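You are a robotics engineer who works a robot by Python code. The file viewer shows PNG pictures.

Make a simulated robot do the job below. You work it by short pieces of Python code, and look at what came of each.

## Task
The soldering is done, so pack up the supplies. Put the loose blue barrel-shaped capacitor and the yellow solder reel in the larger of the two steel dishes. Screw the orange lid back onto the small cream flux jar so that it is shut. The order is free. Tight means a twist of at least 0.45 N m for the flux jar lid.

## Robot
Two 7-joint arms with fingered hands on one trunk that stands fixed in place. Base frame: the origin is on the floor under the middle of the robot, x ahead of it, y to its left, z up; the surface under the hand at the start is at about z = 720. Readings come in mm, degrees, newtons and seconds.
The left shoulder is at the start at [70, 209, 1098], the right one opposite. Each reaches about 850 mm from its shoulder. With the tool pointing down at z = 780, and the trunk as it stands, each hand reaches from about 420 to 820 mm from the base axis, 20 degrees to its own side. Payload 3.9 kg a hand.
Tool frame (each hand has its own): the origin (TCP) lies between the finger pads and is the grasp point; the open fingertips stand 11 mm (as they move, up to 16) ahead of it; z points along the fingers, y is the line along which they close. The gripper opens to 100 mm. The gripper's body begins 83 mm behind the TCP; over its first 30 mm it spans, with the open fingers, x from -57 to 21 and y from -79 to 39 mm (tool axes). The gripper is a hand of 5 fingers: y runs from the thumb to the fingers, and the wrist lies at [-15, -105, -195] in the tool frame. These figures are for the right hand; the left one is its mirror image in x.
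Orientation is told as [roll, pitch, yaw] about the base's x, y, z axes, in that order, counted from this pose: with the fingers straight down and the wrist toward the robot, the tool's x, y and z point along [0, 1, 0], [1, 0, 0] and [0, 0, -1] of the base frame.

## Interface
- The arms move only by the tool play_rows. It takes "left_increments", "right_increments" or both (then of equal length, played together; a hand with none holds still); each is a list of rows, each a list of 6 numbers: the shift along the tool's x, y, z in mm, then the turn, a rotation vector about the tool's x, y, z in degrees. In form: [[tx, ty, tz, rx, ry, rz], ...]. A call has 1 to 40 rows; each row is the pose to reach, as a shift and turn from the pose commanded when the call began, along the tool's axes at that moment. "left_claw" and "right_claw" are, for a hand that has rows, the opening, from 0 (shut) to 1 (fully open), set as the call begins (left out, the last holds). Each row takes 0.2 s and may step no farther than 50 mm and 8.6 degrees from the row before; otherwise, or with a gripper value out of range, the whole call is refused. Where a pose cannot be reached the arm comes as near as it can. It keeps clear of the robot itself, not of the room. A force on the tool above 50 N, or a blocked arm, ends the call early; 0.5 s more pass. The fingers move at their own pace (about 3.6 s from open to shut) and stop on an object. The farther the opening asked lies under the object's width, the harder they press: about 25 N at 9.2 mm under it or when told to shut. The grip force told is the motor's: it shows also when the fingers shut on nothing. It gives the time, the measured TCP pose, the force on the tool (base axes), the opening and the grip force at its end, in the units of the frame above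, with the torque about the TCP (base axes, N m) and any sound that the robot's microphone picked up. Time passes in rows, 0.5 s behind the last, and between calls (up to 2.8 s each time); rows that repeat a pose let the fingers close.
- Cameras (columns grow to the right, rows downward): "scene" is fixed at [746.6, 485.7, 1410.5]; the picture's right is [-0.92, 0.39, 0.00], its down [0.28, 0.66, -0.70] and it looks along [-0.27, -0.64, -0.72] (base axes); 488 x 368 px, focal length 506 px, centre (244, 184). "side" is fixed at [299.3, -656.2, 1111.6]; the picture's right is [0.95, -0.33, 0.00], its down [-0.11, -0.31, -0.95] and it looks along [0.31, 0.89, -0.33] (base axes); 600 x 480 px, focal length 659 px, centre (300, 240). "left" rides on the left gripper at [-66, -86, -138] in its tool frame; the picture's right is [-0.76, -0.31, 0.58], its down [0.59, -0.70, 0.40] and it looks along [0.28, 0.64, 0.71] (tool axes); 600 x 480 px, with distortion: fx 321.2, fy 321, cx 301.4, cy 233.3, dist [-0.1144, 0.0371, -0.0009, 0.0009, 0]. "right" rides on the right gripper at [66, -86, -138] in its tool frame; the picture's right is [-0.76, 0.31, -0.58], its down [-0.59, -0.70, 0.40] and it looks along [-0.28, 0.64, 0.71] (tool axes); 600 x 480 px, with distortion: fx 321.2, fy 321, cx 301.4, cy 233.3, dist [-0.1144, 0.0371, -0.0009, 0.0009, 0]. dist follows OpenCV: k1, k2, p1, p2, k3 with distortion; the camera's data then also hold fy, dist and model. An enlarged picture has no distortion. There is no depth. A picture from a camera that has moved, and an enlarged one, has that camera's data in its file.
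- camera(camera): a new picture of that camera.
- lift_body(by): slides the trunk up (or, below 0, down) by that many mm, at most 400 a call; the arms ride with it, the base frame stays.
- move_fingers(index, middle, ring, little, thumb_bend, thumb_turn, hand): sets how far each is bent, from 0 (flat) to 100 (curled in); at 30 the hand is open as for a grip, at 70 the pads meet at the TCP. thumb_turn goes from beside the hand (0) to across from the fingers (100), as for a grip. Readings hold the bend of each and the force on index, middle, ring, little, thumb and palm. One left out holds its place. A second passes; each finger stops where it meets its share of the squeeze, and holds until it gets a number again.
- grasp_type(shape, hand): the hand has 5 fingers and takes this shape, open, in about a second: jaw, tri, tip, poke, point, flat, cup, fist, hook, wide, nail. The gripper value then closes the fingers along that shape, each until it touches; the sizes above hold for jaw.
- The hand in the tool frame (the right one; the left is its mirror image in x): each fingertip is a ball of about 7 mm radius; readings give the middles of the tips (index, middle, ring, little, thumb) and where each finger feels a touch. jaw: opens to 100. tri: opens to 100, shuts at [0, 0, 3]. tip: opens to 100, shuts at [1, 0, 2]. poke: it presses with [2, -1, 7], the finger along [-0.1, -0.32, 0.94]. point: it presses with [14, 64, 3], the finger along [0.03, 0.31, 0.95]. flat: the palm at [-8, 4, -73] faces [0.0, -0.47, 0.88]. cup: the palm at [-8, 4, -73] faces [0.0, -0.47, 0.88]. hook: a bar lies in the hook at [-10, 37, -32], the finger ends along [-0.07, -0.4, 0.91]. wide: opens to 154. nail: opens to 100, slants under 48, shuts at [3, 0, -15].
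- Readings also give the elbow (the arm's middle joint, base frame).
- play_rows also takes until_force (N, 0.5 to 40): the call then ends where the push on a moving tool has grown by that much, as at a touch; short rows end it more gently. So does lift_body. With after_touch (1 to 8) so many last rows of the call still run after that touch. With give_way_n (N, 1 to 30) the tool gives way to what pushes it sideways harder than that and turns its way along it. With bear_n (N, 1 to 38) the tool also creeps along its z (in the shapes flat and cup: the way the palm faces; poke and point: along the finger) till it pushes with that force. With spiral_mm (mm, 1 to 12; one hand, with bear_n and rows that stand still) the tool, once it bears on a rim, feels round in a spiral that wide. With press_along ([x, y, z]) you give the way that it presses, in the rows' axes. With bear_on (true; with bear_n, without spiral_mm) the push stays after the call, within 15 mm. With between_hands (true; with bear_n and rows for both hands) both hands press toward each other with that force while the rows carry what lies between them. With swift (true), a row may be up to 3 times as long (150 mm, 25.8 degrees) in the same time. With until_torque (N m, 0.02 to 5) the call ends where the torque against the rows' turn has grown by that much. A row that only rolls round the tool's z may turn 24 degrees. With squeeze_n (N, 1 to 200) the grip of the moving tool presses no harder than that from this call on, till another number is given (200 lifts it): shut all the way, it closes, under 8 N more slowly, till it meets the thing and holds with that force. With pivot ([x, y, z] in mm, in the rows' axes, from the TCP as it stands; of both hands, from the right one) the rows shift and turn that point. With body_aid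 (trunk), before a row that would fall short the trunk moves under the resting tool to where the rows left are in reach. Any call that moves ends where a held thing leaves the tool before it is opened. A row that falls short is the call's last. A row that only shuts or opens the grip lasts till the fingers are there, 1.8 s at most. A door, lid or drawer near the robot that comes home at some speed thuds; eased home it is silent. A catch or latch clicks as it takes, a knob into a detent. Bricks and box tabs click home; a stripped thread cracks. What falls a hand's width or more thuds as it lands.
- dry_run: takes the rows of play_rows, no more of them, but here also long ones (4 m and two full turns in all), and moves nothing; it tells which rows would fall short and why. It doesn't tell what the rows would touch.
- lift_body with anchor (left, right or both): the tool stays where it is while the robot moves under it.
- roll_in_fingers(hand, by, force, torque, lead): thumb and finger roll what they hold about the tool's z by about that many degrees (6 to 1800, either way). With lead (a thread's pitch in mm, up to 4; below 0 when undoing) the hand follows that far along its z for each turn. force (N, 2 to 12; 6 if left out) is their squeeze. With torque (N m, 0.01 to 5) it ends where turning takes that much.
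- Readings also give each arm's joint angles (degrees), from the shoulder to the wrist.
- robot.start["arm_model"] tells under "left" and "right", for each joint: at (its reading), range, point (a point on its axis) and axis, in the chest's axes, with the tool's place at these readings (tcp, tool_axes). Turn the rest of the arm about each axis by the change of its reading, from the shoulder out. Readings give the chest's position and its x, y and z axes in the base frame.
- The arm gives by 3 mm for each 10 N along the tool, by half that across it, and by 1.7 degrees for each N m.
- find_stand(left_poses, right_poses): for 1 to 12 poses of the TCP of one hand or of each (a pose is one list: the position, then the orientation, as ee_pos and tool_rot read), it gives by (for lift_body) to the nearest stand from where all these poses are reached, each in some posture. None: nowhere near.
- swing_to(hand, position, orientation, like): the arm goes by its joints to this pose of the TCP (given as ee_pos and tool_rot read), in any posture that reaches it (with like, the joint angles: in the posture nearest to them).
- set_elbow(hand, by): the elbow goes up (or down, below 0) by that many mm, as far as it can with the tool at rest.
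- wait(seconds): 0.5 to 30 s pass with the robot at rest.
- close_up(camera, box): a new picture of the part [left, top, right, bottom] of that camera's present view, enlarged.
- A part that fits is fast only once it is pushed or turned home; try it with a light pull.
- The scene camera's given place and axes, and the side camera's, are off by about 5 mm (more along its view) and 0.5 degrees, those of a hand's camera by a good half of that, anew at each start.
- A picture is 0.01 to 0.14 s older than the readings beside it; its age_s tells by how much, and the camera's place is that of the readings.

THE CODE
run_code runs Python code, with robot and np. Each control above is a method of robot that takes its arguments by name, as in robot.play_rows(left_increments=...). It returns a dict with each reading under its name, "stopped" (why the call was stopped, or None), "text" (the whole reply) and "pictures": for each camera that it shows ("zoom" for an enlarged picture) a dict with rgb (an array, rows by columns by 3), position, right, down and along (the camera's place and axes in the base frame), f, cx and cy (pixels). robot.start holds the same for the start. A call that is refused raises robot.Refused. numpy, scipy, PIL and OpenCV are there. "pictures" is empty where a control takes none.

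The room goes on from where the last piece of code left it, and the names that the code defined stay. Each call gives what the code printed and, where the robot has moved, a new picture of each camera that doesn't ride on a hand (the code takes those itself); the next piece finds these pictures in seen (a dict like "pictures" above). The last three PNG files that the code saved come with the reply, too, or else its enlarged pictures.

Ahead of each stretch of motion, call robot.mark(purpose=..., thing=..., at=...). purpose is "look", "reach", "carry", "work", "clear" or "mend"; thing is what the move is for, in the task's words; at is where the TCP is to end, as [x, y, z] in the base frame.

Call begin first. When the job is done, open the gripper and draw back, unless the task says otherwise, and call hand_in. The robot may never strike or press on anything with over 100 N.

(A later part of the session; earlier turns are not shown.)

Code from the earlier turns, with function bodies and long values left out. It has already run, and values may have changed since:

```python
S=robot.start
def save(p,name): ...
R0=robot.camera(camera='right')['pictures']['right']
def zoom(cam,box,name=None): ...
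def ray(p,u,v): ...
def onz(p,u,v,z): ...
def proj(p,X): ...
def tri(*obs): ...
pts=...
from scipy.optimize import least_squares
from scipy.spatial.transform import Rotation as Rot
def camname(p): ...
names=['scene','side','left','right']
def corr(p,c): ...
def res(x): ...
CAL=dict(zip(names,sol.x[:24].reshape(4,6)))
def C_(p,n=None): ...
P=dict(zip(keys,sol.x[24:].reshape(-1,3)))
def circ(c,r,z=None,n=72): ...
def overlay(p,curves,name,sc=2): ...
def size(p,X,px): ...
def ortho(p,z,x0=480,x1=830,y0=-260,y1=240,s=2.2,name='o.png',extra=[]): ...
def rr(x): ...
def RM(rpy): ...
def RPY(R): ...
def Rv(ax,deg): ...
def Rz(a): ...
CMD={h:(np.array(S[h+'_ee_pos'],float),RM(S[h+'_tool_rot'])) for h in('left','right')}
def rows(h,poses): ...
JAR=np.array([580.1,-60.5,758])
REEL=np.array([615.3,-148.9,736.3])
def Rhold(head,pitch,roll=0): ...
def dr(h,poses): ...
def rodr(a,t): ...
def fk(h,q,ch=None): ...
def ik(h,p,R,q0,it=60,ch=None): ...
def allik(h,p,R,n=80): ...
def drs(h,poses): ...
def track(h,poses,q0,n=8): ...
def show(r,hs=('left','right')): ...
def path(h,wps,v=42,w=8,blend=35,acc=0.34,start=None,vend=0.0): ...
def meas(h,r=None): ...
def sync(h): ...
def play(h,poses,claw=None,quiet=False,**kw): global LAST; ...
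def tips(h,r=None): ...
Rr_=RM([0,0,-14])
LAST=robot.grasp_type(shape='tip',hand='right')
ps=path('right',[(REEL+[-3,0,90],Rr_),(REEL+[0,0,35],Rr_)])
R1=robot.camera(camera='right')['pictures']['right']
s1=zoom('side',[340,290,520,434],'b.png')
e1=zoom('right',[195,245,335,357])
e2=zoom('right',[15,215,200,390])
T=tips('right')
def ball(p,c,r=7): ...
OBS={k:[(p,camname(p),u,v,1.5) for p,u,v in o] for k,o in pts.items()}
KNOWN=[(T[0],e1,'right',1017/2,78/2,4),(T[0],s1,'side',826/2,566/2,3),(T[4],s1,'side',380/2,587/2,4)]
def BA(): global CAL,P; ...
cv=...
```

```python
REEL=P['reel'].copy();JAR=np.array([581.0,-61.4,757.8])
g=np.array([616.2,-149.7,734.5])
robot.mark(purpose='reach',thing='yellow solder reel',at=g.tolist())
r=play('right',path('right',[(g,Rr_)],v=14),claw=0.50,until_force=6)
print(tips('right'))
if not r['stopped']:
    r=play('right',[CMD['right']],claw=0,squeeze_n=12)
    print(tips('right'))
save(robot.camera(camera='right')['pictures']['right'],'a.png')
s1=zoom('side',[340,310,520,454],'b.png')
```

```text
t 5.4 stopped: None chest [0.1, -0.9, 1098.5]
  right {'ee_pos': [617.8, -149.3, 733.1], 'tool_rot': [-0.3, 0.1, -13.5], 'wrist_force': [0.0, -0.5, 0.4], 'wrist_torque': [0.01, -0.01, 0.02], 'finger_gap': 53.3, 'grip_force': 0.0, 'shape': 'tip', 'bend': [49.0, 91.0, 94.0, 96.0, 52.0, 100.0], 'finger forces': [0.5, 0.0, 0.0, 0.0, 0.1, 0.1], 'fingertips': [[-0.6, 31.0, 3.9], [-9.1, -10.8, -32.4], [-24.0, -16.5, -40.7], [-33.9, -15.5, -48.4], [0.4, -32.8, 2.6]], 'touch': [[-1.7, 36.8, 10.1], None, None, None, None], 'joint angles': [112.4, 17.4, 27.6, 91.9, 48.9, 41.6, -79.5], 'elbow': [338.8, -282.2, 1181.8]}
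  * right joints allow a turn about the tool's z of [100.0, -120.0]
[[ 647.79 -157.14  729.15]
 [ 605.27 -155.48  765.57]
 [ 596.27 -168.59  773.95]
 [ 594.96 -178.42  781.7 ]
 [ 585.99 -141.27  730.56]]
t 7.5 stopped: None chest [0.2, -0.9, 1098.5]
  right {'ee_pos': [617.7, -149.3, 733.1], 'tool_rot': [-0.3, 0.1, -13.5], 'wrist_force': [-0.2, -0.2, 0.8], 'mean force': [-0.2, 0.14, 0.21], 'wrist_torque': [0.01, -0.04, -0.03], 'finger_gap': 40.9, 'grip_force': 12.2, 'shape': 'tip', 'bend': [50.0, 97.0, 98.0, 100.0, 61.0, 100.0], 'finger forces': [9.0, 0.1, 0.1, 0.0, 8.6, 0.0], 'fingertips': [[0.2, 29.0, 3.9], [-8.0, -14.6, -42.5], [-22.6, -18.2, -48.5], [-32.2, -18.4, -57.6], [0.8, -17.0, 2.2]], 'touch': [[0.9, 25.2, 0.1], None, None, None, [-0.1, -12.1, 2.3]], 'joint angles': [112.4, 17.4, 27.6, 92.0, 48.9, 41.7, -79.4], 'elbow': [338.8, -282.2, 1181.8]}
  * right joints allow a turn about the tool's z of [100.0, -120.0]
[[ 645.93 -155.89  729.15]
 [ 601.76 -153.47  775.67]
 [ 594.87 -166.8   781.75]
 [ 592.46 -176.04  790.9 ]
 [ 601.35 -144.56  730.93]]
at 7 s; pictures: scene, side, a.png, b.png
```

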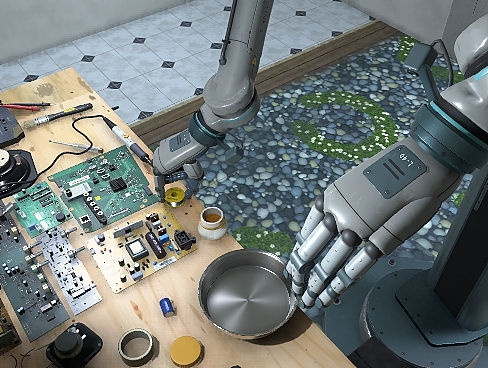

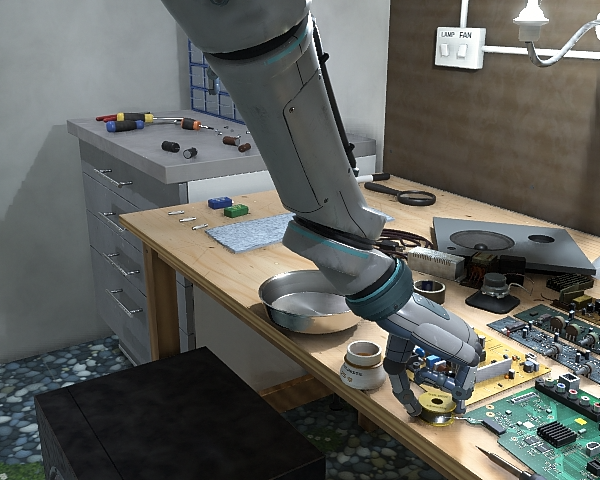

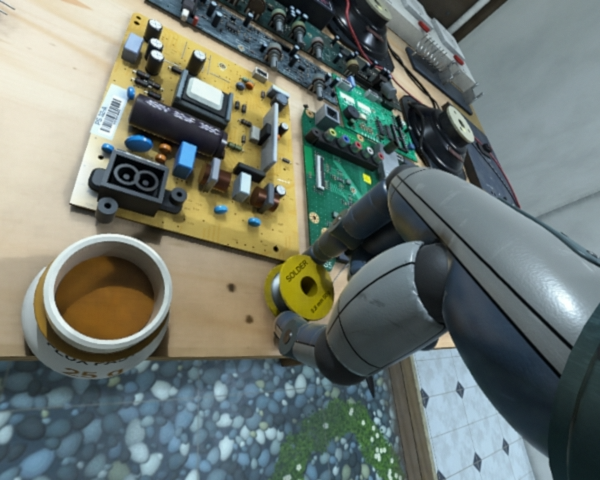

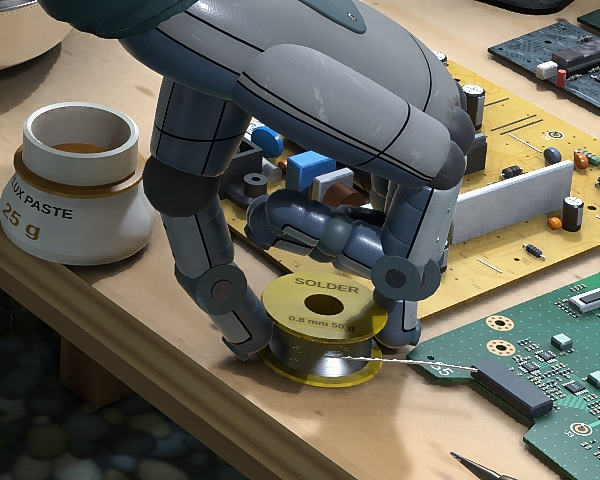

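```python
sync('right');p0=CMD['right'][0]
Rd=RM([0,0,10]);d=np.array([571,82,750.])
ps=path('right',[(p0+[-2,0,72],Rr_),(d+[0,0,58],Rd),(d,Rd)],blend=38,vend=0.08)
print(len(ps),drs('right',ps)); print(np.array([p for p,R in ps]))
robot.mark(purpose='carry',thing='yellow solder reel',at=[571,82,737])
r=play('right',ps)
if not r['stopped'] and r['right_finger_gap']>25:
    sync('right')
    r=play('right',[(CMD['right'][0]-[0,0,z],CMD['right'][1]) for z in np.arange(2.5,18,2.5)],until_force=2)
    print(tips('right'))
R2=robot.camera(camera='right')['pictures']['right'];save(R2,'a.png')
s1=zoom('scene',[170,200,340,350],'b.png')
```

```text
12 every row is in reach
[[ 617.45 -149.3   742.02]
 [ 616.85 -149.3   763.67]
 [ 614.24 -140.38  795.77]
 [ 607.33 -105.99  805.64]
 [ 600.22  -69.19  806.1 ]
 [ 593.11  -32.39  806.57]
 [ 585.99    4.41  807.03]
 [ 578.88   41.21  807.49]
 [ 572.55   73.98  799.53]
 [ 571.     82.    775.62]
 [ 571.     82.    758.35]
 [ 571.     82.    750.  ]]
t 10.3 stopped: None chest [0.3, -0.8, 1098.6]
  right {'ee_pos': [571.6, 82.1, 752.2], 'tool_rot': [0.2, 0.0, 9.3], 'wrist_force': [0.4, -0.1, -0.2], 'wrist_torque': [0.03, 0.02, 0.0], 'finger_gap': 41.0, 'grip_force': 12.0, 'shape': 'tip', 'bend': [50.0, 100.0, 100.0, 100.0, 61.0, 100.0], 'finger forces': [8.6, 0.0, 0.1, 0.1, 8.7, 0.0], 'fingertips': [[0.2, 29.0, 3.9], [-8.2, -16.2, -49.3], [-22.6, -19.1, -54.6], [-32.0, -17.0, -63.1], [0.8, -17.0, 2.2]], 'touch': [[1.2, 25.0, -1.5], None, None, None, [0.1, -11.8, 2.1]], 'joint angles': [110.0, -4.5, 39.6, 85.6, 56.3, 42.4, -89.3], 'elbow': [345.5, -166.5, 1174.7]}
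  * right joints allow a turn about the tool's z of [80.0, -30.0]
t 11.6 stopped: stopped in row 4 (right hand): the force on the tool changed by as much as was asked; the commanded pose now lies on the row's line, as far along as the tool got chest [0.0, -1.0, 1098.6]
  right {'ee_pos': [571.4, 81.1, 746.0], 'tool_rot': [0.2, -0.1, 9.3], 'wrist_force': [0.6, 0.6, 0.3], 'wrist_torque': [0.0, -0.05, 0.0], 'finger_gap': 41.0, 'grip_force': 11.9, 'shape': 'tip', 'bend': [50.0, 100.0, 100.0, 100.0, 61.0, 100.0], 'finger forces': [8.9, 0.0, 0.0, 0.0, 8.8, 0.0], 'fingertips': [[0.3, 30.3, 4.4], [-8.2, -16.2, -49.3], [-22.6, -19.1, -54.6], [-32.0, -17.0, -63.1], [0.8, -17.0, 2.2]], 'touch': [[0.7, 25.2, -0.3], None, None, None, [-0.4, -10.6, 2.3]], 'joint angles': [109.4, -4.8, 39.3, 85.2, 55.6, 42.3, -88.6], 'elbow': [347.3, -169.0, 1169.4]}
  * right joints allow a turn about the tool's z of [80.0, -30.0]
  * stopped in row 4 (right hand) the force on the tool changed by as much as was asked; the commanded pose now lies on the row's line, as far along as the tool got
[[601.26  86.31 741.65]
 [556.68  70.21 795.24]
 [556.14  55.51 800.49]
 [559.72  46.54 808.96]
 [554.5   79.15 743.77]]
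at 12 s; pictures: scene, side, a.png, b.png
```

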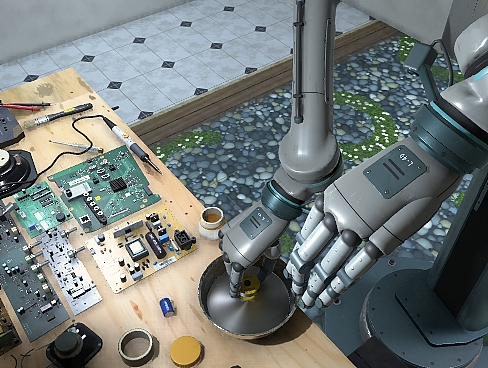

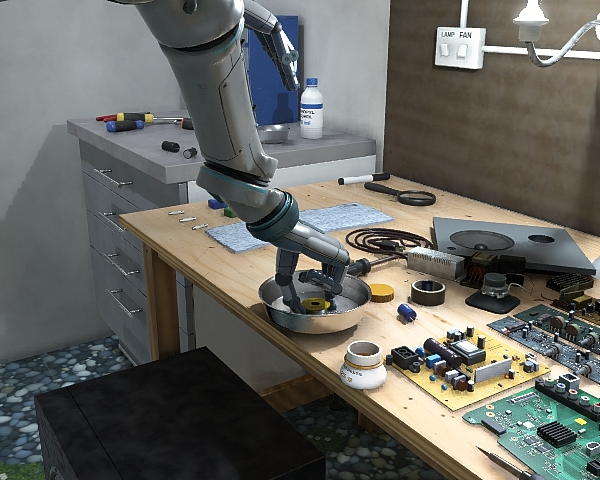

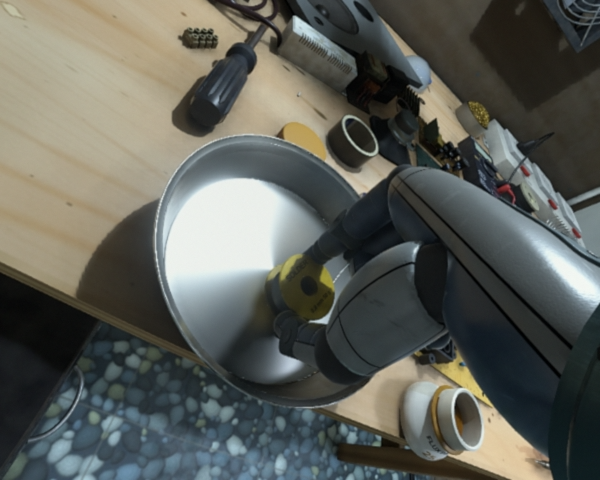

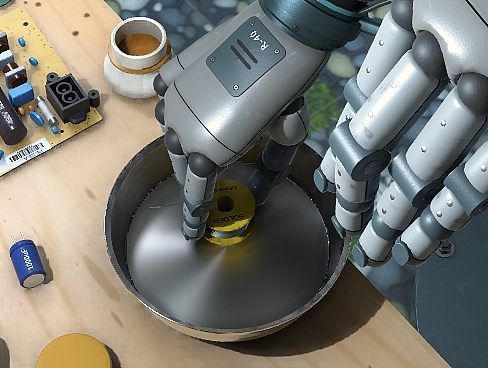

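```python
sync('right');p0,Rn=CMD['right']
for head,pitch in [(30,7),(20,8),(40,7)]:
    RH=Rhold(head,pitch); HP=np.array([JAR[0],JAR[1],731.]); pre=HP-RH[:,2]*75+[0,0,5]
    up=p0+Rn[:,1]*4
    ps=[CMD['right']]+path('right',[(up+[0,0,5],Rn),(up+[0,0,70],Rn),(pre+[-15,20,40],RH),(pre,RH)],blend=30)
    print(head,pitch,len(ps),drs('right',ps+[(HP,RH)]))
RH=Rhold(30,7);pre=HP-RH[:,2]*75+[0,0,5]
allik('right',HP,RH);
q=track('right',[(up+[0,0,70],Rn),(pre+[-15,20,40],RH),(pre,RH),(HP,RH)],LAST['right_joint angles'],20)
```

```text
30 7 23 every row is in reach
20 8 22 every row is in reach
40 7 24 every row is in reach
   [  16  -23 -146   80  -86 -114 -147] elbow [ 167 -113  843] j6 [ 468 -248  770]
   [ 36  46 111  80   4 -43 160] elbow [ 208 -398  927] j6 [ 468 -248  770]
   [ 87  32  31  80  92 -67 126] elbow [ 322 -347 1058] j6 [ 468 -248  770]
   [  92  -10  -17   80  161 -114  151] elbow [ 356 -168 1078] j6 [ 468 -248  770]
   [ 94   5  -1  80 136 -97 137] elbow [ 359 -235 1089] j6 [ 468 -248  770]
   [  16  -23 -146   80   19  114  -42] elbow [ 167 -113  843] j6 [ 468 -248  770]
   [ 16  34 145  80 119  52 -22] elbow [ 162 -356  866] j6 [ 468 -248  770]
   [ 37  46 110  80 163  43 -43] elbow [ 209 -398  928] j6 [ 467 -248  770]
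   [  58   47   78   80 -164   46  -64] elbow [ 252 -402  980] j6 [ 468 -248  770]
   [  85   34   35   80 -128   64  -88] elbow [ 315 -357 1051] j6 [ 468 -248  770]
   [  87  -20  -30   80  -86  125 -104] elbow [ 344 -123 1058] j6 [ 468 -248  770]
[575.  82. 816.] [ 0. -0.  9.] True [118  -2  43  89  65  44 -98] elb [ 334. -181. 1215.] j6 [ 474.   49. 1011.]
[502. -79. 785.] [-83.   0. 120.] True [ 108    3   -7  106 -107  109 -118] elb [ 353. -228. 1158.] j6 [ 388. -266.  824.]
[517. -99. 745.] [-83.   0. 120.] True [  99    5   -8   96 -109  110 -116] elb [ 358. -238. 1115.] j6 [ 403. -286.  784.]
[581. -61. 731.] [-83.   0. 120.] True [  94   -1   -7   80 -100  104 -103] elb [ 360. -208. 1087.] j6 [ 468. -248.  770.]
at 12 s; pictures: scene, side
```

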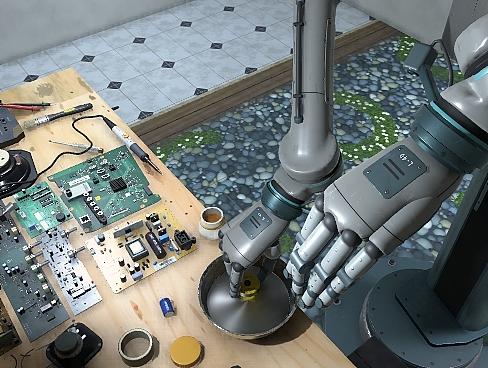

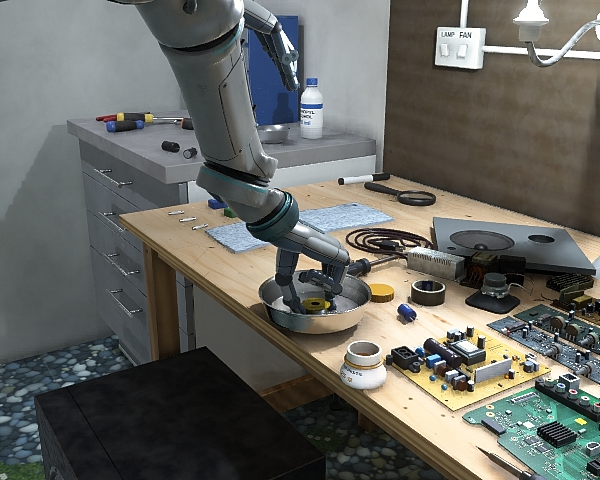

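```python
def seg(a,b,r,n=5): return [np.r_[np.array(a)+(np.array(b)-np.array(a))*t,r] for t in np.linspace(0,1,n)]
def handmodel(h,half=33,curled=True):
    s=seg([0,half,3.5],[6,half+3,-25],8)+seg([6,half+3,-25],[11,30,-66],10)
    s+=seg([0,-half,3],[0,-half-8,-12],8.5)+seg([0,-half-8,-12],[0,-half/2-29,-50],10)+seg([0,-half/2-29,-50],[6,-25,-90],14)
    for x,dz in((-10,0),(-28,-5),(-46,-14)):
        if curled: s+=seg([x,28,-66],[x,30,-25+dz],10)+seg([x,30,-25+dz],[x*.8,-12,-31+dz],8)
        else: s+=seg([x,28,-66],[x,100+dz,-24+dz],9,8)
    for x in(-42,-17,6): s+=seg([x,22,-75],[x,-50,-115],15)
    s+=seg([-15,-60,-135],[-15,-105,-195],45)+seg([66,-86,-138],[40,-95,-150],22,2)
    s=np.array(s)
    if h=='left': s[:,0]*=-1
    return s
def place(m,p,R): return np.c_[p+m[:,:3]@R.T,m[:,3]]
def dcyl(s,c,r,top):
    a=np.linalg.norm(s[:,:2]-np.asarray(c)[:2],axis=1)-r;b=s[:,2]-top
    return (np.where((a>0)&(b>0),np.hypot(a,b),np.maximum(a,b))-s[:,3]).min()
def dtab(s):
    a=(s[:,:2]-[555.9,-34.7])@np.array([-0.967,-0.254]);b=s[:,2]-720
    return (np.where((a>0)&(b>0),np.hypot(a,b),np.maximum(a,b))-s[:,3]).min()
DC=np.array([581.7,99.7])
def clear(h,ps,**k):
    m=handmodel(h,**k)
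    for p,R in ps:
        s=place(m,p,R);print(np.round(p),np.round(RPY(R)),'dish %.0f jar %.0f table %.0f tape %.0f'%(dcyl(s,DC,75.5,761),dcyl(s,JAR,26,758),dtab(s),dcyl(s,P['tape'],26,741.5)))
RH=Rhold(30,7);HP=np.array([JAR[0],JAR[1],731.]);pre=HP-RH[:,2]*62+[0,0,2]
def mid(A,B,t): return A@Rot.from_rotvec(Rot.from_matrix(A.T@B).as_rotvec()*t).as_matrix()
psA=[CMD['right']]+path('right',[(up+[0,0,8],Rn),(up+[-3,-3,55],Rn)],blend=6,vend=.6)
ps=[CMD['right']]+path('right',[(up+[0,0,8],Rn),(up+[0,0,62],Rn),(pre+[-8,40,45],mid(Rn,RH,.72)),(pre,RH)],blend=30,w=8.4)
clear('right',ps);print(drs('right',ps))
```

```text
[571.  81. 746.] [ 0. -0.  9.] dish -27 jar 74 table 14 tape 120
[574.  82. 755.] [ 0. -0.  9.] dish -17 jar 78 table 24 tape 119
[575.  82. 779.] [ 0. -0.  9.] dish 6 jar 91 table 47 tape 122
[572.  73. 801.] [-2. -4. 13.] dish 27 jar 105 table 68 tape 135
[567.  61. 804.] [-6. -8. 19.] dish 27 jar 93 table 68 tape 144
[562.  49. 803.] [-11. -12.  26.] dish 24 jar 80 table 64 tape 152
[557.  38. 801.] [-16. -16.  33.] dish 25 jar 68 table 61 tape 160
[552.  26. 799.] [-22. -19.  40.] dish 32 jar 56 table 59 tape 169
[547.  14. 797.] [-28. -21.  48.] dish 36 jar 46 table 57 tape 179
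[542.   2. 795.] [-34. -22.  55.] dish 35 jar 37 table 57 tape 189
[537. -10. 793.] [-41. -23.  64.] dish 35 jar 31 table 57 tape 199
[532. -21. 791.] [-47. -22.  72.] dish 39 jar 27 table 57 tape 210
[528. -33. 788.] [-53. -21.  80.] dish 44 jar 26 table 58 tape 221
[525. -44. 784.] [-60. -19.  87.] dish 50 jar 25 table 57 tape 231
[523. -55. 778.] [-65. -16.  95.] dish 57 jar 25 table 54 tape 239
[523. -65. 771.] [-70. -13. 102.] dish 64 jar 25 table 49 tape 245
[524. -74. 761.] [-75.  -9. 108.] dish 72 jar 27 table 42 tape 251
[526. -82. 752.] [-79.  -5. 113.] dish 80 jar 29 table 35 tape 256
[527. -87. 746.] [-81.  -3. 117.] dish 86 jar 31 table 31 tape 260
[527. -91. 742.] [-83.  -1. 119.] dish 90 jar 32 table 29 tape 262
[528. -92. 741.] [-83.   0. 120.] dish 92 jar 33 table 28 tape 263
every row is in reach
at 12 s; pictures: scene, side
```

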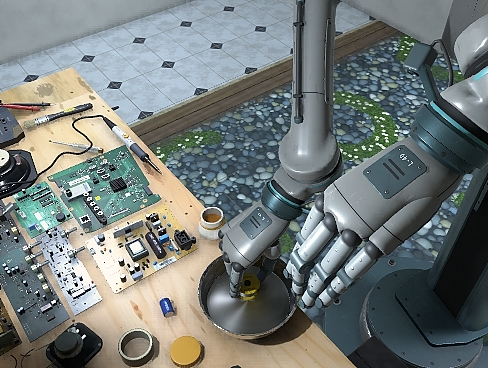

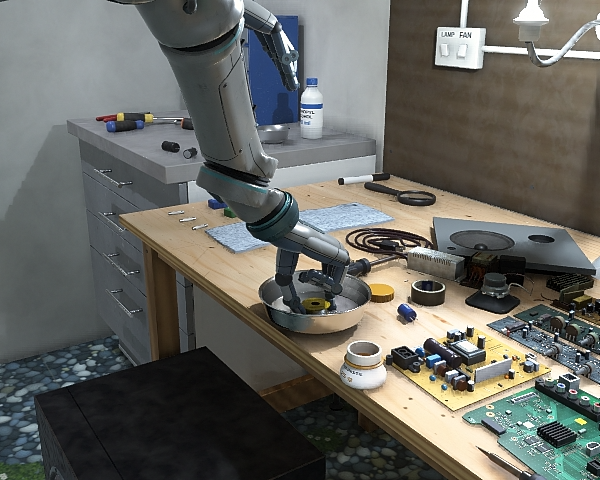

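```python
robot.mark(purpose='clear',thing='yellow solder reel',at=p0.tolist())
r=play('right',[CMD['right']],claw=0.53)
if r['right_finger_gap']>48:
    robot.mark(purpose='reach',thing='flux jar',at=pre.tolist())
    r=play('right',ps[1:])
    print(tips('right'))
R3=robot.camera(camera='right')['pictures']['right'];save(R3,'a.png')
s1=zoom('scene',[150,160,380,350],'b.png')
```

```text
t 12.9 stopped: None chest [0.1, -0.9, 1098.6]
  right {'ee_pos': [571.5, 81.2, 745.8], 'tool_rot': [0.2, 0.0, 9.3], 'wrist_force': [-0.4, -0.5, 0.0], 'mean force': [-0.17, -0.1, 0.03], 'wrist_torque': [-0.03, 0.01, 0.01], 'finger_gap': 51.9, 'grip_force': 0.0, 'shape': 'tip', 'bend': [49.0, 92.0, 95.0, 97.0, 48.0, 100.0], 'finger forces': [0.1, 0.1, 0.0, 0.1, 0.1, 0.0], 'fingertips': [[0.0, 32.7, 4.2], [-9.1, -12.7, -33.9], [-23.5, -18.1, -42.5], [-33.2, -17.6, -50.1], [0.0, -33.3, 2.3]], 'joint angles': [109.3, -4.8, 39.3, 85.1, 55.7, 42.2, -88.7], 'elbow': [347.3, -169.0, 1169.4]}
  * right joints allow a turn about the tool's z of [80.0, -30.0]
t 17.4 stopped: None chest [-1.4, 0.4, 1099.3]
  right {'ee_pos': [527.9, -92.6, 741.6], 'tool_rot': [-83.3, 0.2, 120.2], 'wrist_force': [-0.6, -0.1, 0.4], 'wrist_torque': [0.03, -0.02, -0.01], 'finger_gap': 51.2, 'grip_force': 0.1, 'shape': 'tip', 'bend': [49.0, 91.0, 94.0, 96.0, 48.0, 100.0], 'finger forces': [0.0, 0.0, 0.0, 0.0, 0.0, 0.0], 'fingertips': [[0.0, 32.7, 4.2], [-9.4, -12.0, -32.6], [-23.6, -16.8, -40.8], [-33.7, -16.2, -49.5], [0.0, -33.3, 2.3]], 'joint angles': [98.1, 7.3, -5.0, 92.5, -108.8, 105.3, -113.0], 'elbow': [354.9, -246.9, 1108.7]}
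  * right joints allow a turn about the tool's z of [360.0, -70.0]
[[ 515.06  -62.24  741.  ]
 [ 506.88 -118.67  754.78]
 [ 503.66 -126.03  769.86]
 [ 496.89 -129.23  780.9 ]
 [ 546.63 -120.23  741.45]]
at 17 s; pictures: scene, side, a.png, b.png
```

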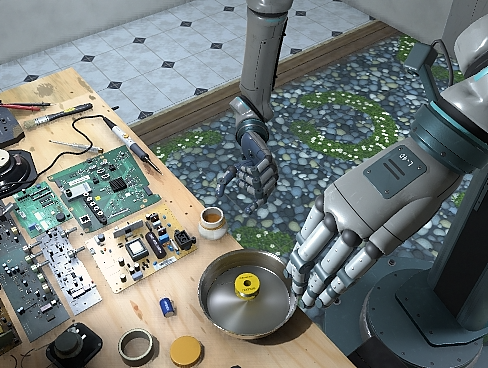

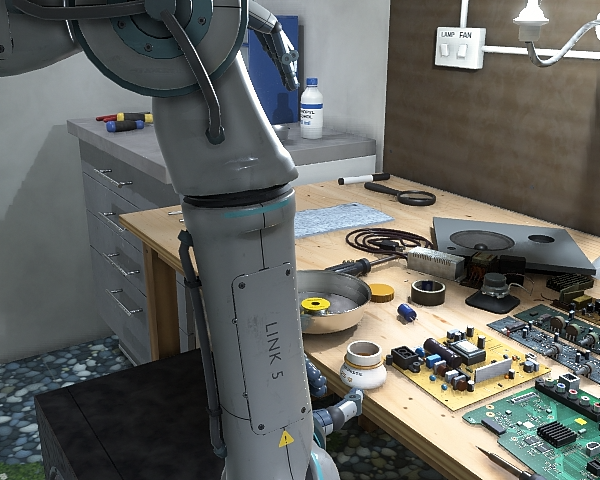

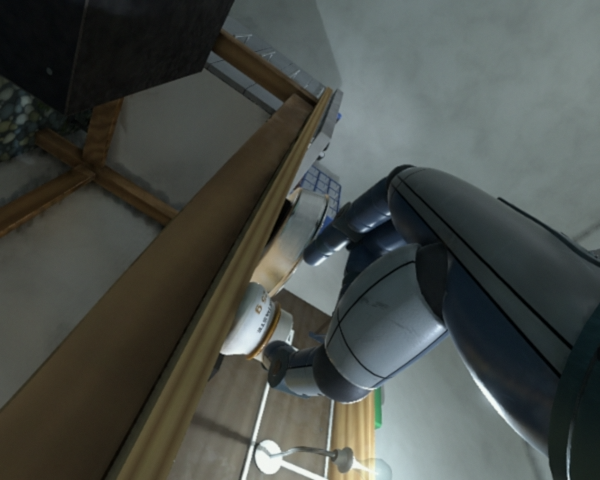

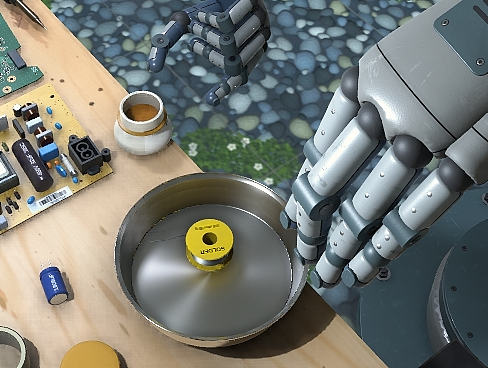

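```python
sync('right');sync('left')
CAP=np.array([700.3,61.6,728.6]);LID=np.array([695.8,139.2,732])
def dr2(ps):
    r=robot.dry_run(left_increments=rows('left',ps),right_increments=rows('right',[(HP,RH)]*len(ps)));return [l for l in r['text'].split('\n') if 'fingertips' not in l]
for y1,y2,y3 in [(0,0,-75),(0,0,55),(0,0,75)]:
    print(y1,y2,y3,dr2([(CAP+[0,0,60],RM([0,0,y1])),(CAP,RM([0,0,y1])),(CAP+[0,0,70],RM([0,0,y1])),([581,125,800],RM([0,0,y2])),([581,125,745],RM([0,0,y2])),([581,125,800],RM([0,0,y2])),(LID+[0,0,60],RM([0,0,y3])),(LID,RM([0,0,y3])),(LID+[0,0,70],RM([0,0,y3])),(JAR+[0,0,50],RM([0,0,45])),(JAR,RM([0,0,45]))]+[(JAR,RM([0,0,y])) for y in range(30,-150,-15)]))
print(list(enumerate(range(30,-150,-15),12)))
zz=zoom('right',[190,255,340,375]);
overlay(C_(zz,'right'),[circ(JAR,19),circ(JAR,26,728),circ(JAR,22.5,745),ball(zz,tips('right')[4])],'a.png')
```

```text
0 0 -75 ["left hand would fall short: row 1, 8, 23 (row 1: the arm would meet the robot's body; short by 32.0 mm and 0.0 degrees; no clear posture reaches the last pose from here; it does with the tool turned by [0.0, -30.0, 0.0] degrees about the base axes; with body_aid the robot looks for a place from which the rows are in reach)"]
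0 0 55 ["left hand would fall short: row 1, 23 (row 1: the arm would meet the robot's body; short by 32.0 mm and 0.0 degrees; no clear posture reaches the last pose from here; it does with the tool turned by [0.0, -30.0, 0.0] degrees about the base axes; with body_aid the robot looks for a place from which the rows are in reach)"]
0 0 75 ["left hand would fall short: row 1, 8, 23 (row 1: the arm would meet the robot's body; short by 32.0 mm and 0.0 degrees; no clear posture reaches the last pose from here; it does with the tool turned by [0.0, -30.0, 0.0] degrees about the base axes; with body_aid the robot looks for a place from which the rows are in reach)"]
[(12, 30), (13, 15), (14, 0), (15, -15), (16, -30), (17, -45), (18, -60), (19, -75), (20, -90), (21, -105), (22, -120), (23, -135)]
at 17 s; pictures: scene, side, a.png
```

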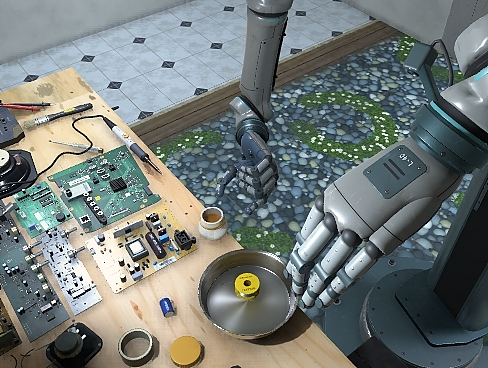

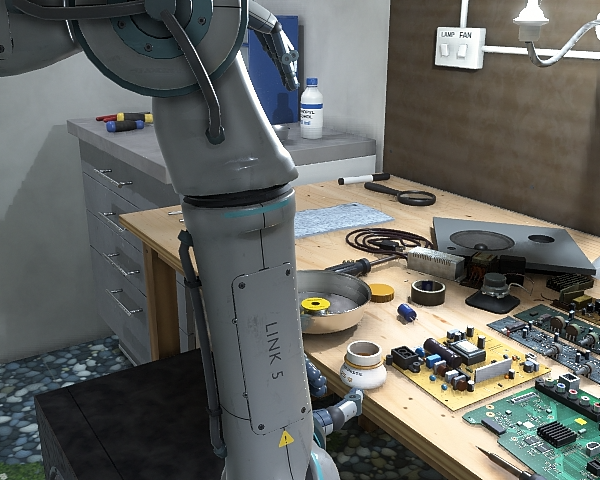

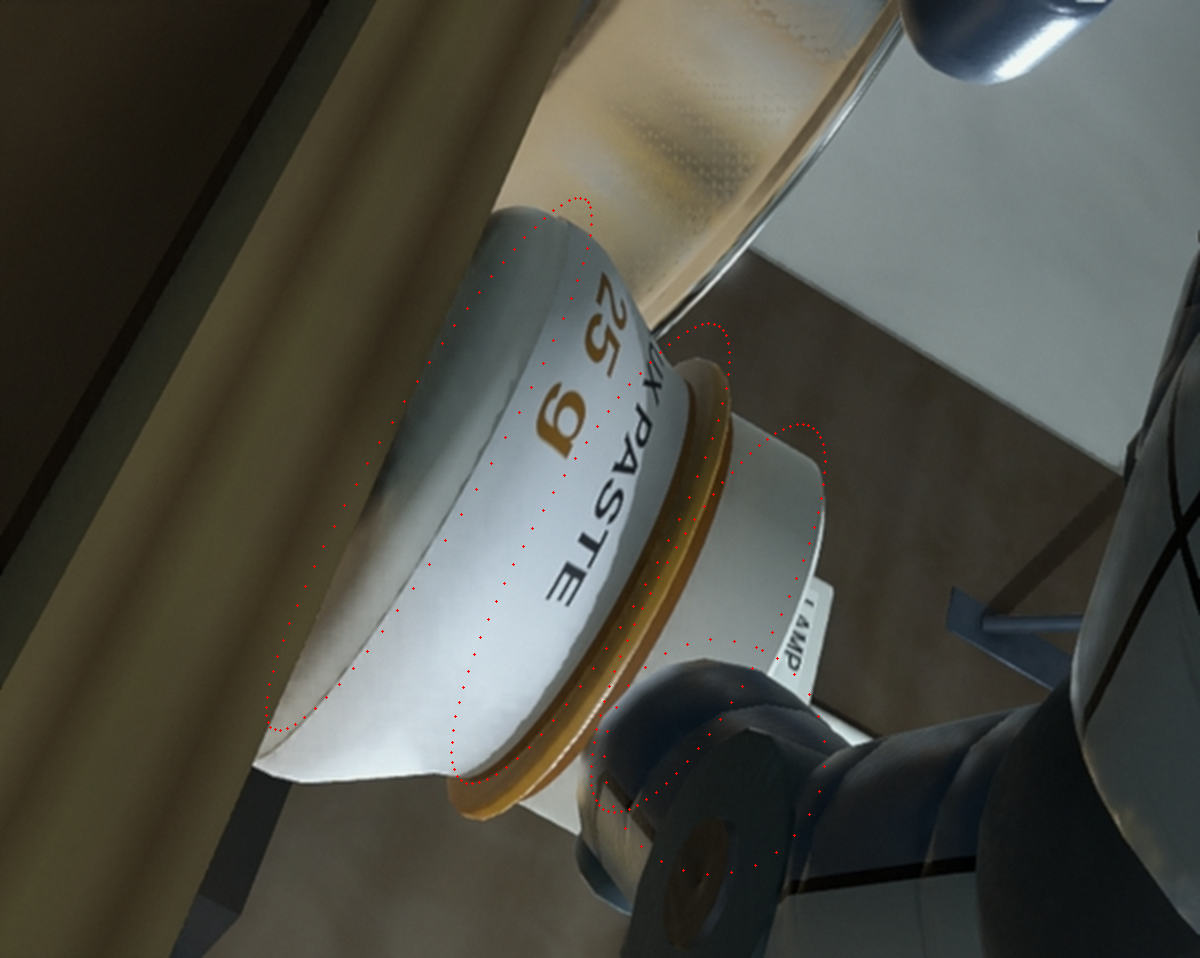

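```python
HP=np.array([JAR[0],JAR[1],731.3])-RH[:,1]*1.2-RH[:,2]*1.5; HP[2]=731.3
robot.mark(purpose='reach',thing='flux jar',at=HP.tolist())
LAST=robot.move_fingers(index=38,middle=6,ring=6,little=6,thumb_bend=36,hand='right');show(LAST,['right'])
ps=path('right',[(HP-RH[:,2]*18+[0,0,1],RH)],v=25)
clear('right',ps+[(HP,RH)],half=47,curled=False)
s1=zoom('scene',[170,110,320,260],'b.png')
```

```text
t 18.7 stopped: None chest [-1.4, 0.4, 1099.3]
  right {'ee_pos': [527.8, -92.5, 741.5], 'tool_rot': [-83.3, 0.2, 120.2], 'wrist_force': [-0.6, 0.3, 0.3], 'mean force': [-0.27, -0.14, 0.19], 'wrist_torque': [0.02, -0.01, 0.01], 'finger_gap': 81.2, 'grip_force': 0.1, 'shape': 'fingers', 'bend': [38.0, 80.0, 83.0, 88.0, 36.0, 100.0], 'finger forces': [0.0, 0.0, 0.0, 0.0, 0.0, 0.1], 'fingertips': [[6.5, 46.6, 3.7], [-9.6, 0.6, -17.4], [-26.4, -5.5, -24.1], [-34.7, -9.9, -36.9], [-1.9, -49.4, 2.7]], 'joint angles': [98.1, 7.3, -4.9, 92.5, -108.8, 105.3, -113.0], 'elbow': [354.9, -246.9, 1108.7]}
[532. -90. 741.] [-83.   0. 120.] dish 80 jar 37 table 21 tape 258
[543. -84. 739.] [-83.   0. 120.] dish 69 jar 28 table 12 tape 245
[555. -78. 736.] [-83.   0. 120.] dish 56 jar 19 table 8 tape 232
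[562. -74. 735.] [-83.   0. 120.] dish 48 jar 16 table 6 tape 223
[565. -72. 734.] [-83.   0. 120.] dish 45 jar 14 table 6 tape 220
[580. -63. 731.] [-83.   0. 120.] dish 28 jar 12 table 2 tape 203
at 19 s; pictures: scene, side, b.png
```

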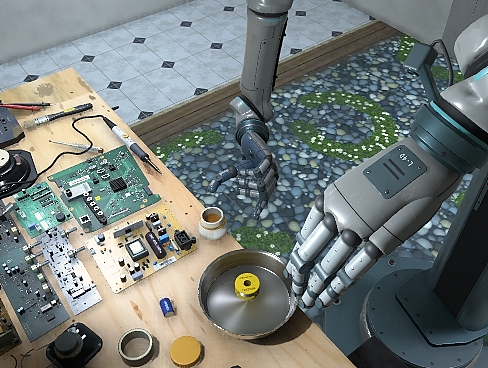

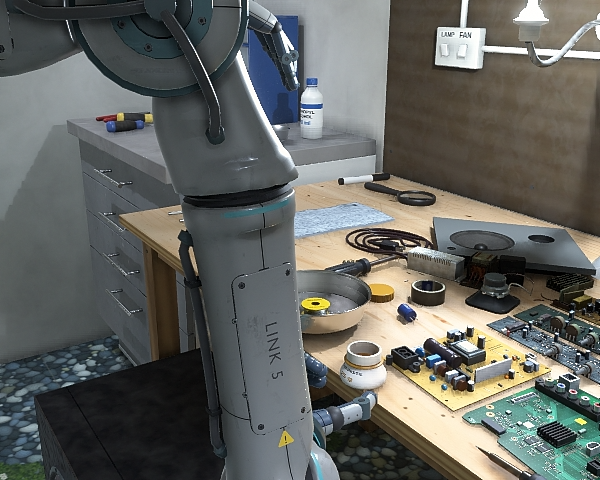

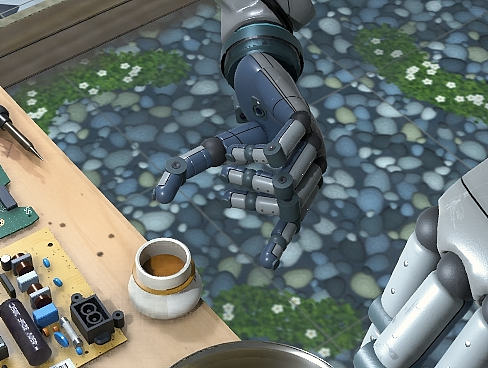

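```python
r=robot.camera(camera='right');print(r['text'], r.keys())
s1=zoom('scene',[170,110,320,260],'b.png')
```

```text
taken dict_keys(['stopped', 'text', 'taken', 'pictures'])
at 19 s; pictures: b.png
```

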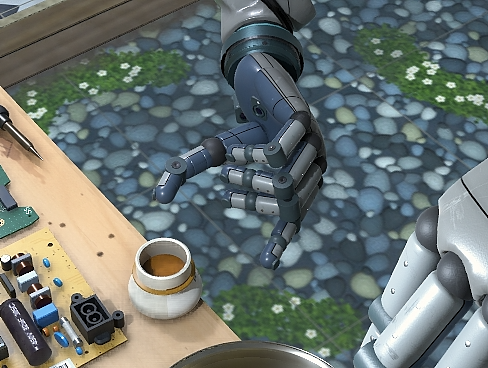

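```python
sync('left');pl=CMD['left'][0]
for yaw in (0,-10,10):
  for via in ([600,200,850],[640,170,840],[660,110,830],[690,70,810]):
    Rc=RM([0,0,yaw])
    ps=path('left',[(via,Rc),(CAP+[0,0,65],Rc),(CAP+[0,0,4],Rc)],blend=60)
    print(yaw,via,len(ps),drs('left',ps)[:220])
```

```text
0 [600, 200, 850] 13 left hand would fall short: row 10 (row 10: the arm would meet the robot's body; short by 30.0 mm and 0.0 degrees; another posture of the arm reaches the last pose; with body_aid the robot looks for a place from which th
0 [640, 170, 840] 13 left hand would fall short: row 10 (row 10: the arm would meet the robot's body; short by 21.0 mm and 0.0 degrees; another posture of the arm reaches the last pose; with body_aid the robot looks for a place from which th
0 [660, 110, 830] 13 left hand would fall short: row 9 (row 9: the arm would meet the robot's body; short by 10.0 mm and 0.0 degrees; another posture of the arm reaches the last pose; with body_aid the robot looks for a place from which the 
0 [690, 70, 810] 13 left hand would fall short: row 9 (row 9: the arm would meet the robot's body; short by 20.0 mm and 0.0 degrees; another posture of the arm reaches the last pose; with body_aid the robot looks for a place from which the 
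-10 [600, 200, 850] 13 every row is in reach
-10 [640, 170, 840] 13 every row is in reach
-10 [660, 110, 830] 13 every row is in reach
-10 [690, 70, 810] 13 every row is in reach
10 [600, 200, 850] 13 left hand would fall short: row 8 (row 8: the arm would meet the robot's body; short by 42.0 mm and 0.0 degrees; another posture of the arm reaches the last pose; with body_aid the robot looks for a place from which the 
10 [640, 170, 840] 13 left hand would fall short: row 8 (row 8: the arm would meet the robot's body; short by 40.0 mm and 0.0 degrees; another posture of the arm reaches the last pose; with body_aid the robot looks for a place from which the 
10 [660, 110, 830] 13 left hand would fall short: row 7 (row 7: the arm would meet the robot's body; short by 40.0 mm and 1.0 degrees; another posture of the arm reaches the last pose; with body_aid the robot looks for a place from which the 
10 [690, 70, 810] 13 left hand would fall short: row 6 (row 6: the arm would meet the robot's body; short by 7.0 mm and 0.0 degrees; another posture of the arm reaches the last pose; with body_aid the robot looks for a place from which the r
at 19 s; pictures: scene, side
```

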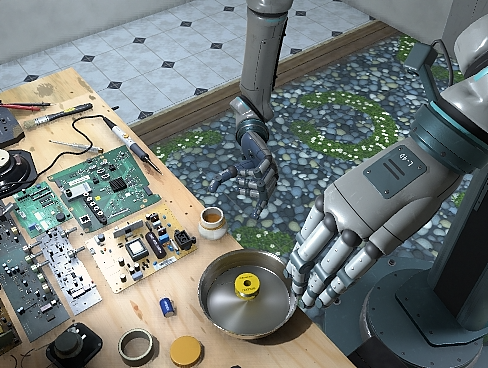

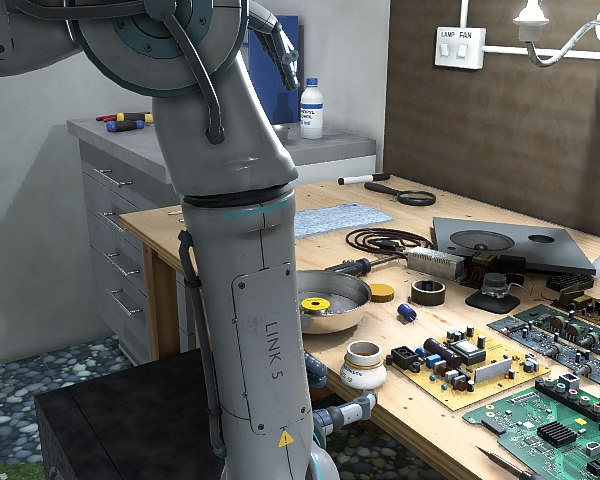

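```python
for yaw in (-3,-6,-8,-10):
    Rc=RM([0,0,yaw])
    ps=path('left',[([690,70,812],RM([0,0,-10])),(CAP+[0,0,36],Rc)],blend=50)
    t=drs('left',ps+[(CAP+[0,0,4],Rc)]);print(yaw,t[:100])
    if t.startswith('every'): break
robot.mark(purpose='reach',thing='blue capacitor',at=(CAP+[0,0,4]).tolist())
LAST=robot.grasp_type(shape='tri',hand='left');show(LAST)
r=play('left',ps,claw=0.34,quiet=True);show(r)
print(tips('left'))
L1=robot.camera(camera='left')['pictures']['left'];save(L1,'a.png')
s1=zoom('side',[330,215,480,335],'b.png')
```

```text
-3 every row is in reach
t 19.6 stopped: None chest [-1.4, 0.4, 1099.3]
  left {'ee_pos': [547.9, 250.3, 1013.3], 'tool_rot': [0.0, 0.0, 1.6], 'wrist_force': [-0.3, 0.4, -0.6], 'wrist_torque': [-0.03, 0.02, 0.0], 'finger_gap': 99.8, 'grip_force': 0.1, 'shape': 'tri', 'bend': [31.0, 30.0, 91.0, 92.0, 29.0, 98.0], 'finger forces': [0.1, 0.0, 0.0, 0.0, 0.0, 0.0], 'fingertips': [[-8.0, 55.5, 0.6], [8.5, 57.1, 3.3], [23.1, -15.0, -36.0], [35.3, -14.0, -42.0], [-0.2, -57.8, 2.5]], 'joint angles': [169.5, 2.1, -7.9, 114.3, 16.1, -21.4, -10.3], 'elbow': [149.9, 223.3, 1379.7]}
  right {'ee_pos': [527.8, -92.5, 741.5], 'tool_rot': [-83.3, 0.2, 120.2], 'wrist_force': [0.4, 0.1, 0.6], 'wrist_torque': [0.01, 0.01, 0.0], 'finger_gap': 81.4, 'grip_force': 0.1, 'shape': 'fingers', 'bend': [38.0, 68.0, 73.0, 79.0, 36.0, 100.0], 'finger forces': [0.0, 0.1, 0.0, 0.0, 0.1, 0.0], 'fingertips': [[6.5, 46.6, 3.7], [-9.9, 16.3, -6.3], [-26.4, 9.1, -12.7], [-36.5, 1.9, -27.6], [-1.9, -49.4, 2.7]], 'joint angles': [98.1, 7.3, -4.9, 92.5, -108.8, 105.3, -113.0], 'elbow': [354.9, -246.9, 1108.7]}
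t 22.5 stopped: None chest [-1.5, 0.3, 1099.3]
  left {'ee_pos': [699.6, 62.1, 762.7], 'tool_rot': [0.0, -0.2, -3.0], 'wrist_force': [-1.1, -0.5, -0.7], 'wrist_torque': [0.0, -0.02, 0.01], 'finger_gap': 34.4, 'grip_force': 0.0, 'shape': 'tri', 'bend': [57.0, 56.0, 94.0, 96.0, 56.0, 100.0], 'finger forces': [0.0, 0.0, 0.1, 0.0, 0.1, 0.0], 'fingertips': [[-9.1, 23.7, 4.3], [9.0, 23.9, 3.7], [24.0, -16.2, -40.3], [33.7, -15.8, -49.4], [-0.7, -24.0, 2.4]], 'joint angles': [111.3, -21.2, -7.2, 65.8, 21.5, -10.8, 4.0], 'elbow': [332.7, 107.7, 1169.1]}
  right {'ee_pos': [527.8, -92.5, 741.6], 'tool_rot': [-83.3, 0.2, 120.2], 'wrist_force': [-1.3, 0.0, 1.1], 'wrist_torque': [-0.01, 0.0, 0.01], 'finger_gap': 81.9, 'grip_force': 0.2, 'shape': 'fingers', 'bend': [38.0, 17.0, 26.0, 31.0, 35.0, 100.0], 'finger forces': [0.1, 0.1, 0.1, 0.0, 0.0, 0.0], 'fingertips': [[6.5, 46.6, 3.7], [-10.9, 78.5, -6.6], [-29.6, 65.3, -9.1], [-47.2, 53.8, -24.1], [-1.9, -49.4, 2.7]], 'joint angles': [98.1, 7.3, -4.9, 92.5, -108.8, 105.3, -113.0], 'elbow': [354.9, -246.9, 1108.7]}
  * left joints allow a turn about the tool's z of [60.0, 0.0]
[[722.81  51.77 758.48]
 [723.95  69.84 759.08]
 [684.54  86.92 802.94]
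 [685.41  96.59 812.04]
 [675.6   62.66 760.22]]
at 22 s; pictures: scene, side, a.png, b.png
```

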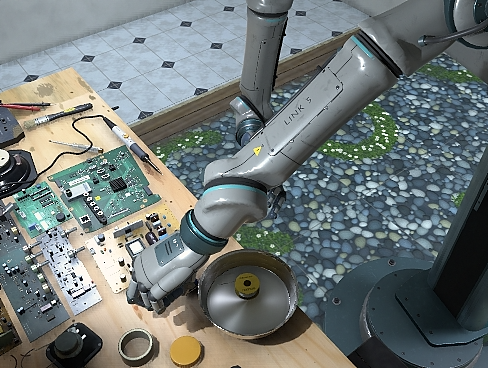

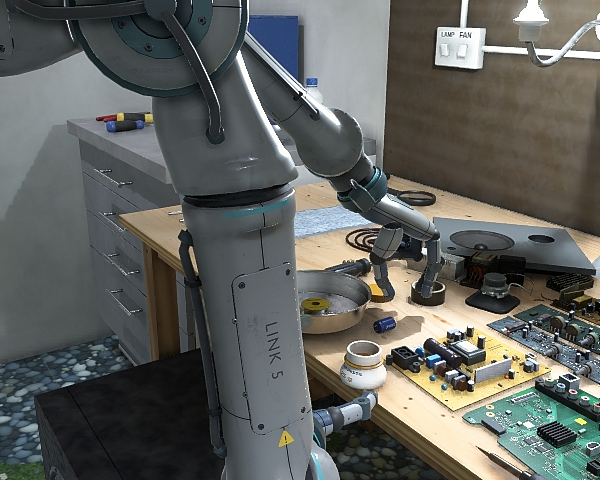

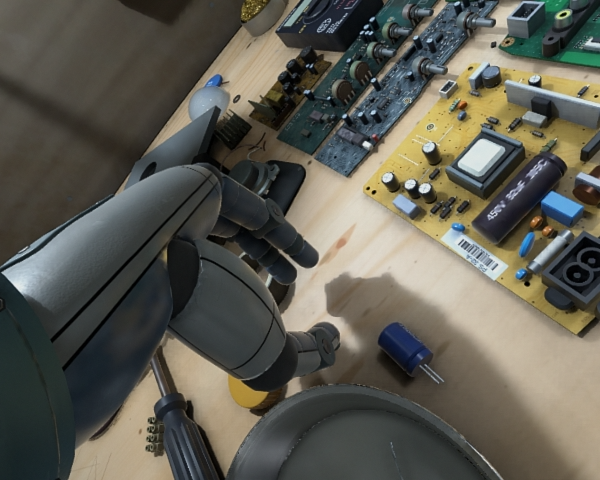

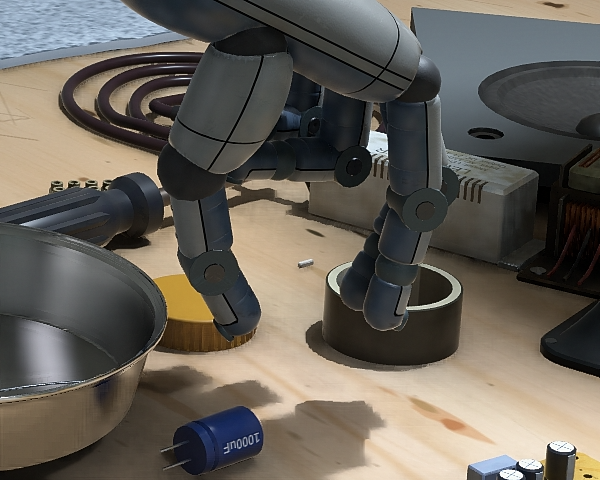

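```python
cL=zoom('left',[350,300,470,396],'a.png')
cD=zoom('side',[335,285,435,365],'b.png')
cS=zoom('scene',[110,240,280,368],'c.png')
```

```text
at 22 s; pictures: a.png, b.png, c.png
```

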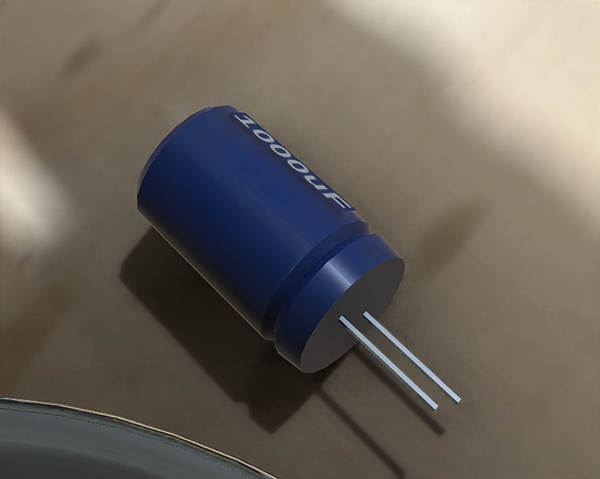

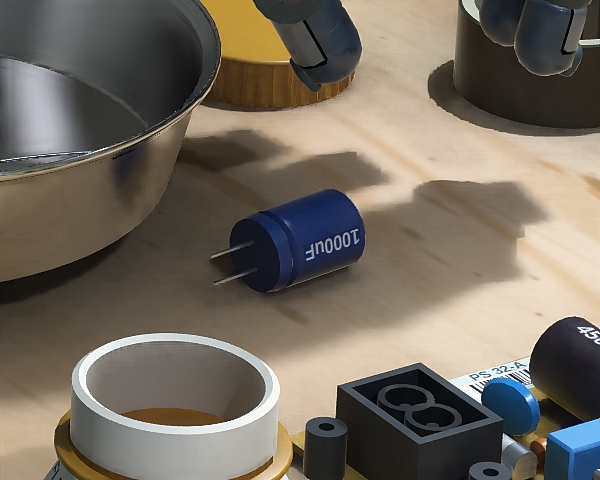

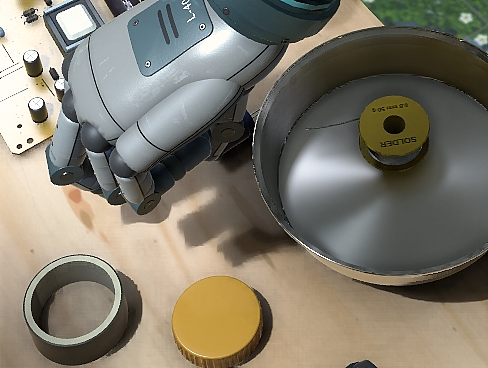

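```python
fL=zoom('left',[250,220,370,316]);gL=zoom('left',[460,200,600,350])
TL=tips('left')
OBS['nl1']=[(cL,'left',437,408,2),(cD,'side',210,259,1.5)]
OBS['nl2']=[(cL,'left',459.5,402,2),(cD,'side',215,283.5,1.5)]
OBS['nb1']=[(cL,'left',341,318,2),(cD,'side',253,243,1.5)]
OBS['nb2']=[(cL,'left',365,314,2),(cD,'side',257,269,1.5)]
BA()
overlay(C_(fL,'left'),[ball(fL,TL[0]),ball(fL,TL[1])],'a.png')
overlay(C_(gL,'left'),[np.array([P['post1'],P['post2']])],'b.png')
overlay(C_(cD),[ball(cD,t) for t in TL]+[circ(JAR,19)],'c.png')
for u,v in [(186,161),(353,316)]: print(onz(C_(cL,'left'),u,v,728.6))
for u,v in [(339,226),(255,256)]: print(onz(C_(cD),u,v,728.6))
```

```text
{'scene': array([-1.03, -1.48,  4.52,  0.19, -0.33, -0.08]), 'side': array([-0.28, -0.6 , -0.46, -0.16, -0.05, -0.53]), 'left': array([-0.49, -0.43, -6.67,  0.12, -0.01, -0.03]), 'right': array([-3.81, -0.88, -3.55, -0.06,  0.52, -0.08])} 21.971838126725622
{'reel': array([ 615.53, -149.98,  736.39]), 'jar': array([580.32, -61.48, 757.75]), 'lid': array([695.96, 139.3 , 730.83]), 'tape': array([758.36, 108.39, 740.93]), 'lead1': array([704.  ,  37.62, 727.97]), 'lead2': array([698.14,  37.37, 727.76]), 'hole': array([ 642.16, -134.04,  722.76]), 'k1': array([ 612.78, -114.72,  719.48]), 'k2': array([ 599.69, -128.7 ,  719.34]), 'post1': array([619.97, -44.23, 733.01]), 'post2': array([641.35, -70.26, 733.16]), 'fuse': array([760.07, 176.77, 721.58]), 'dishc': array([581.6 ,  99.67, 732.42]), 'nl1': array([632.66,  33.11, 729.4 ]), 'nl2': array([632.99,  31.65, 724.24]), 'nb1': array([644.35,  36.59, 729.75]), 'nb2': array([644.72,  35.18, 724.14])}
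[668.03  42.79 728.6 ]
[644.2   35.57 728.6 ]
[666.69  40.55 728.6 ]
[643.07  33.05 728.6 ]
at 22 s; pictures: a.png, b.png, c.png
```

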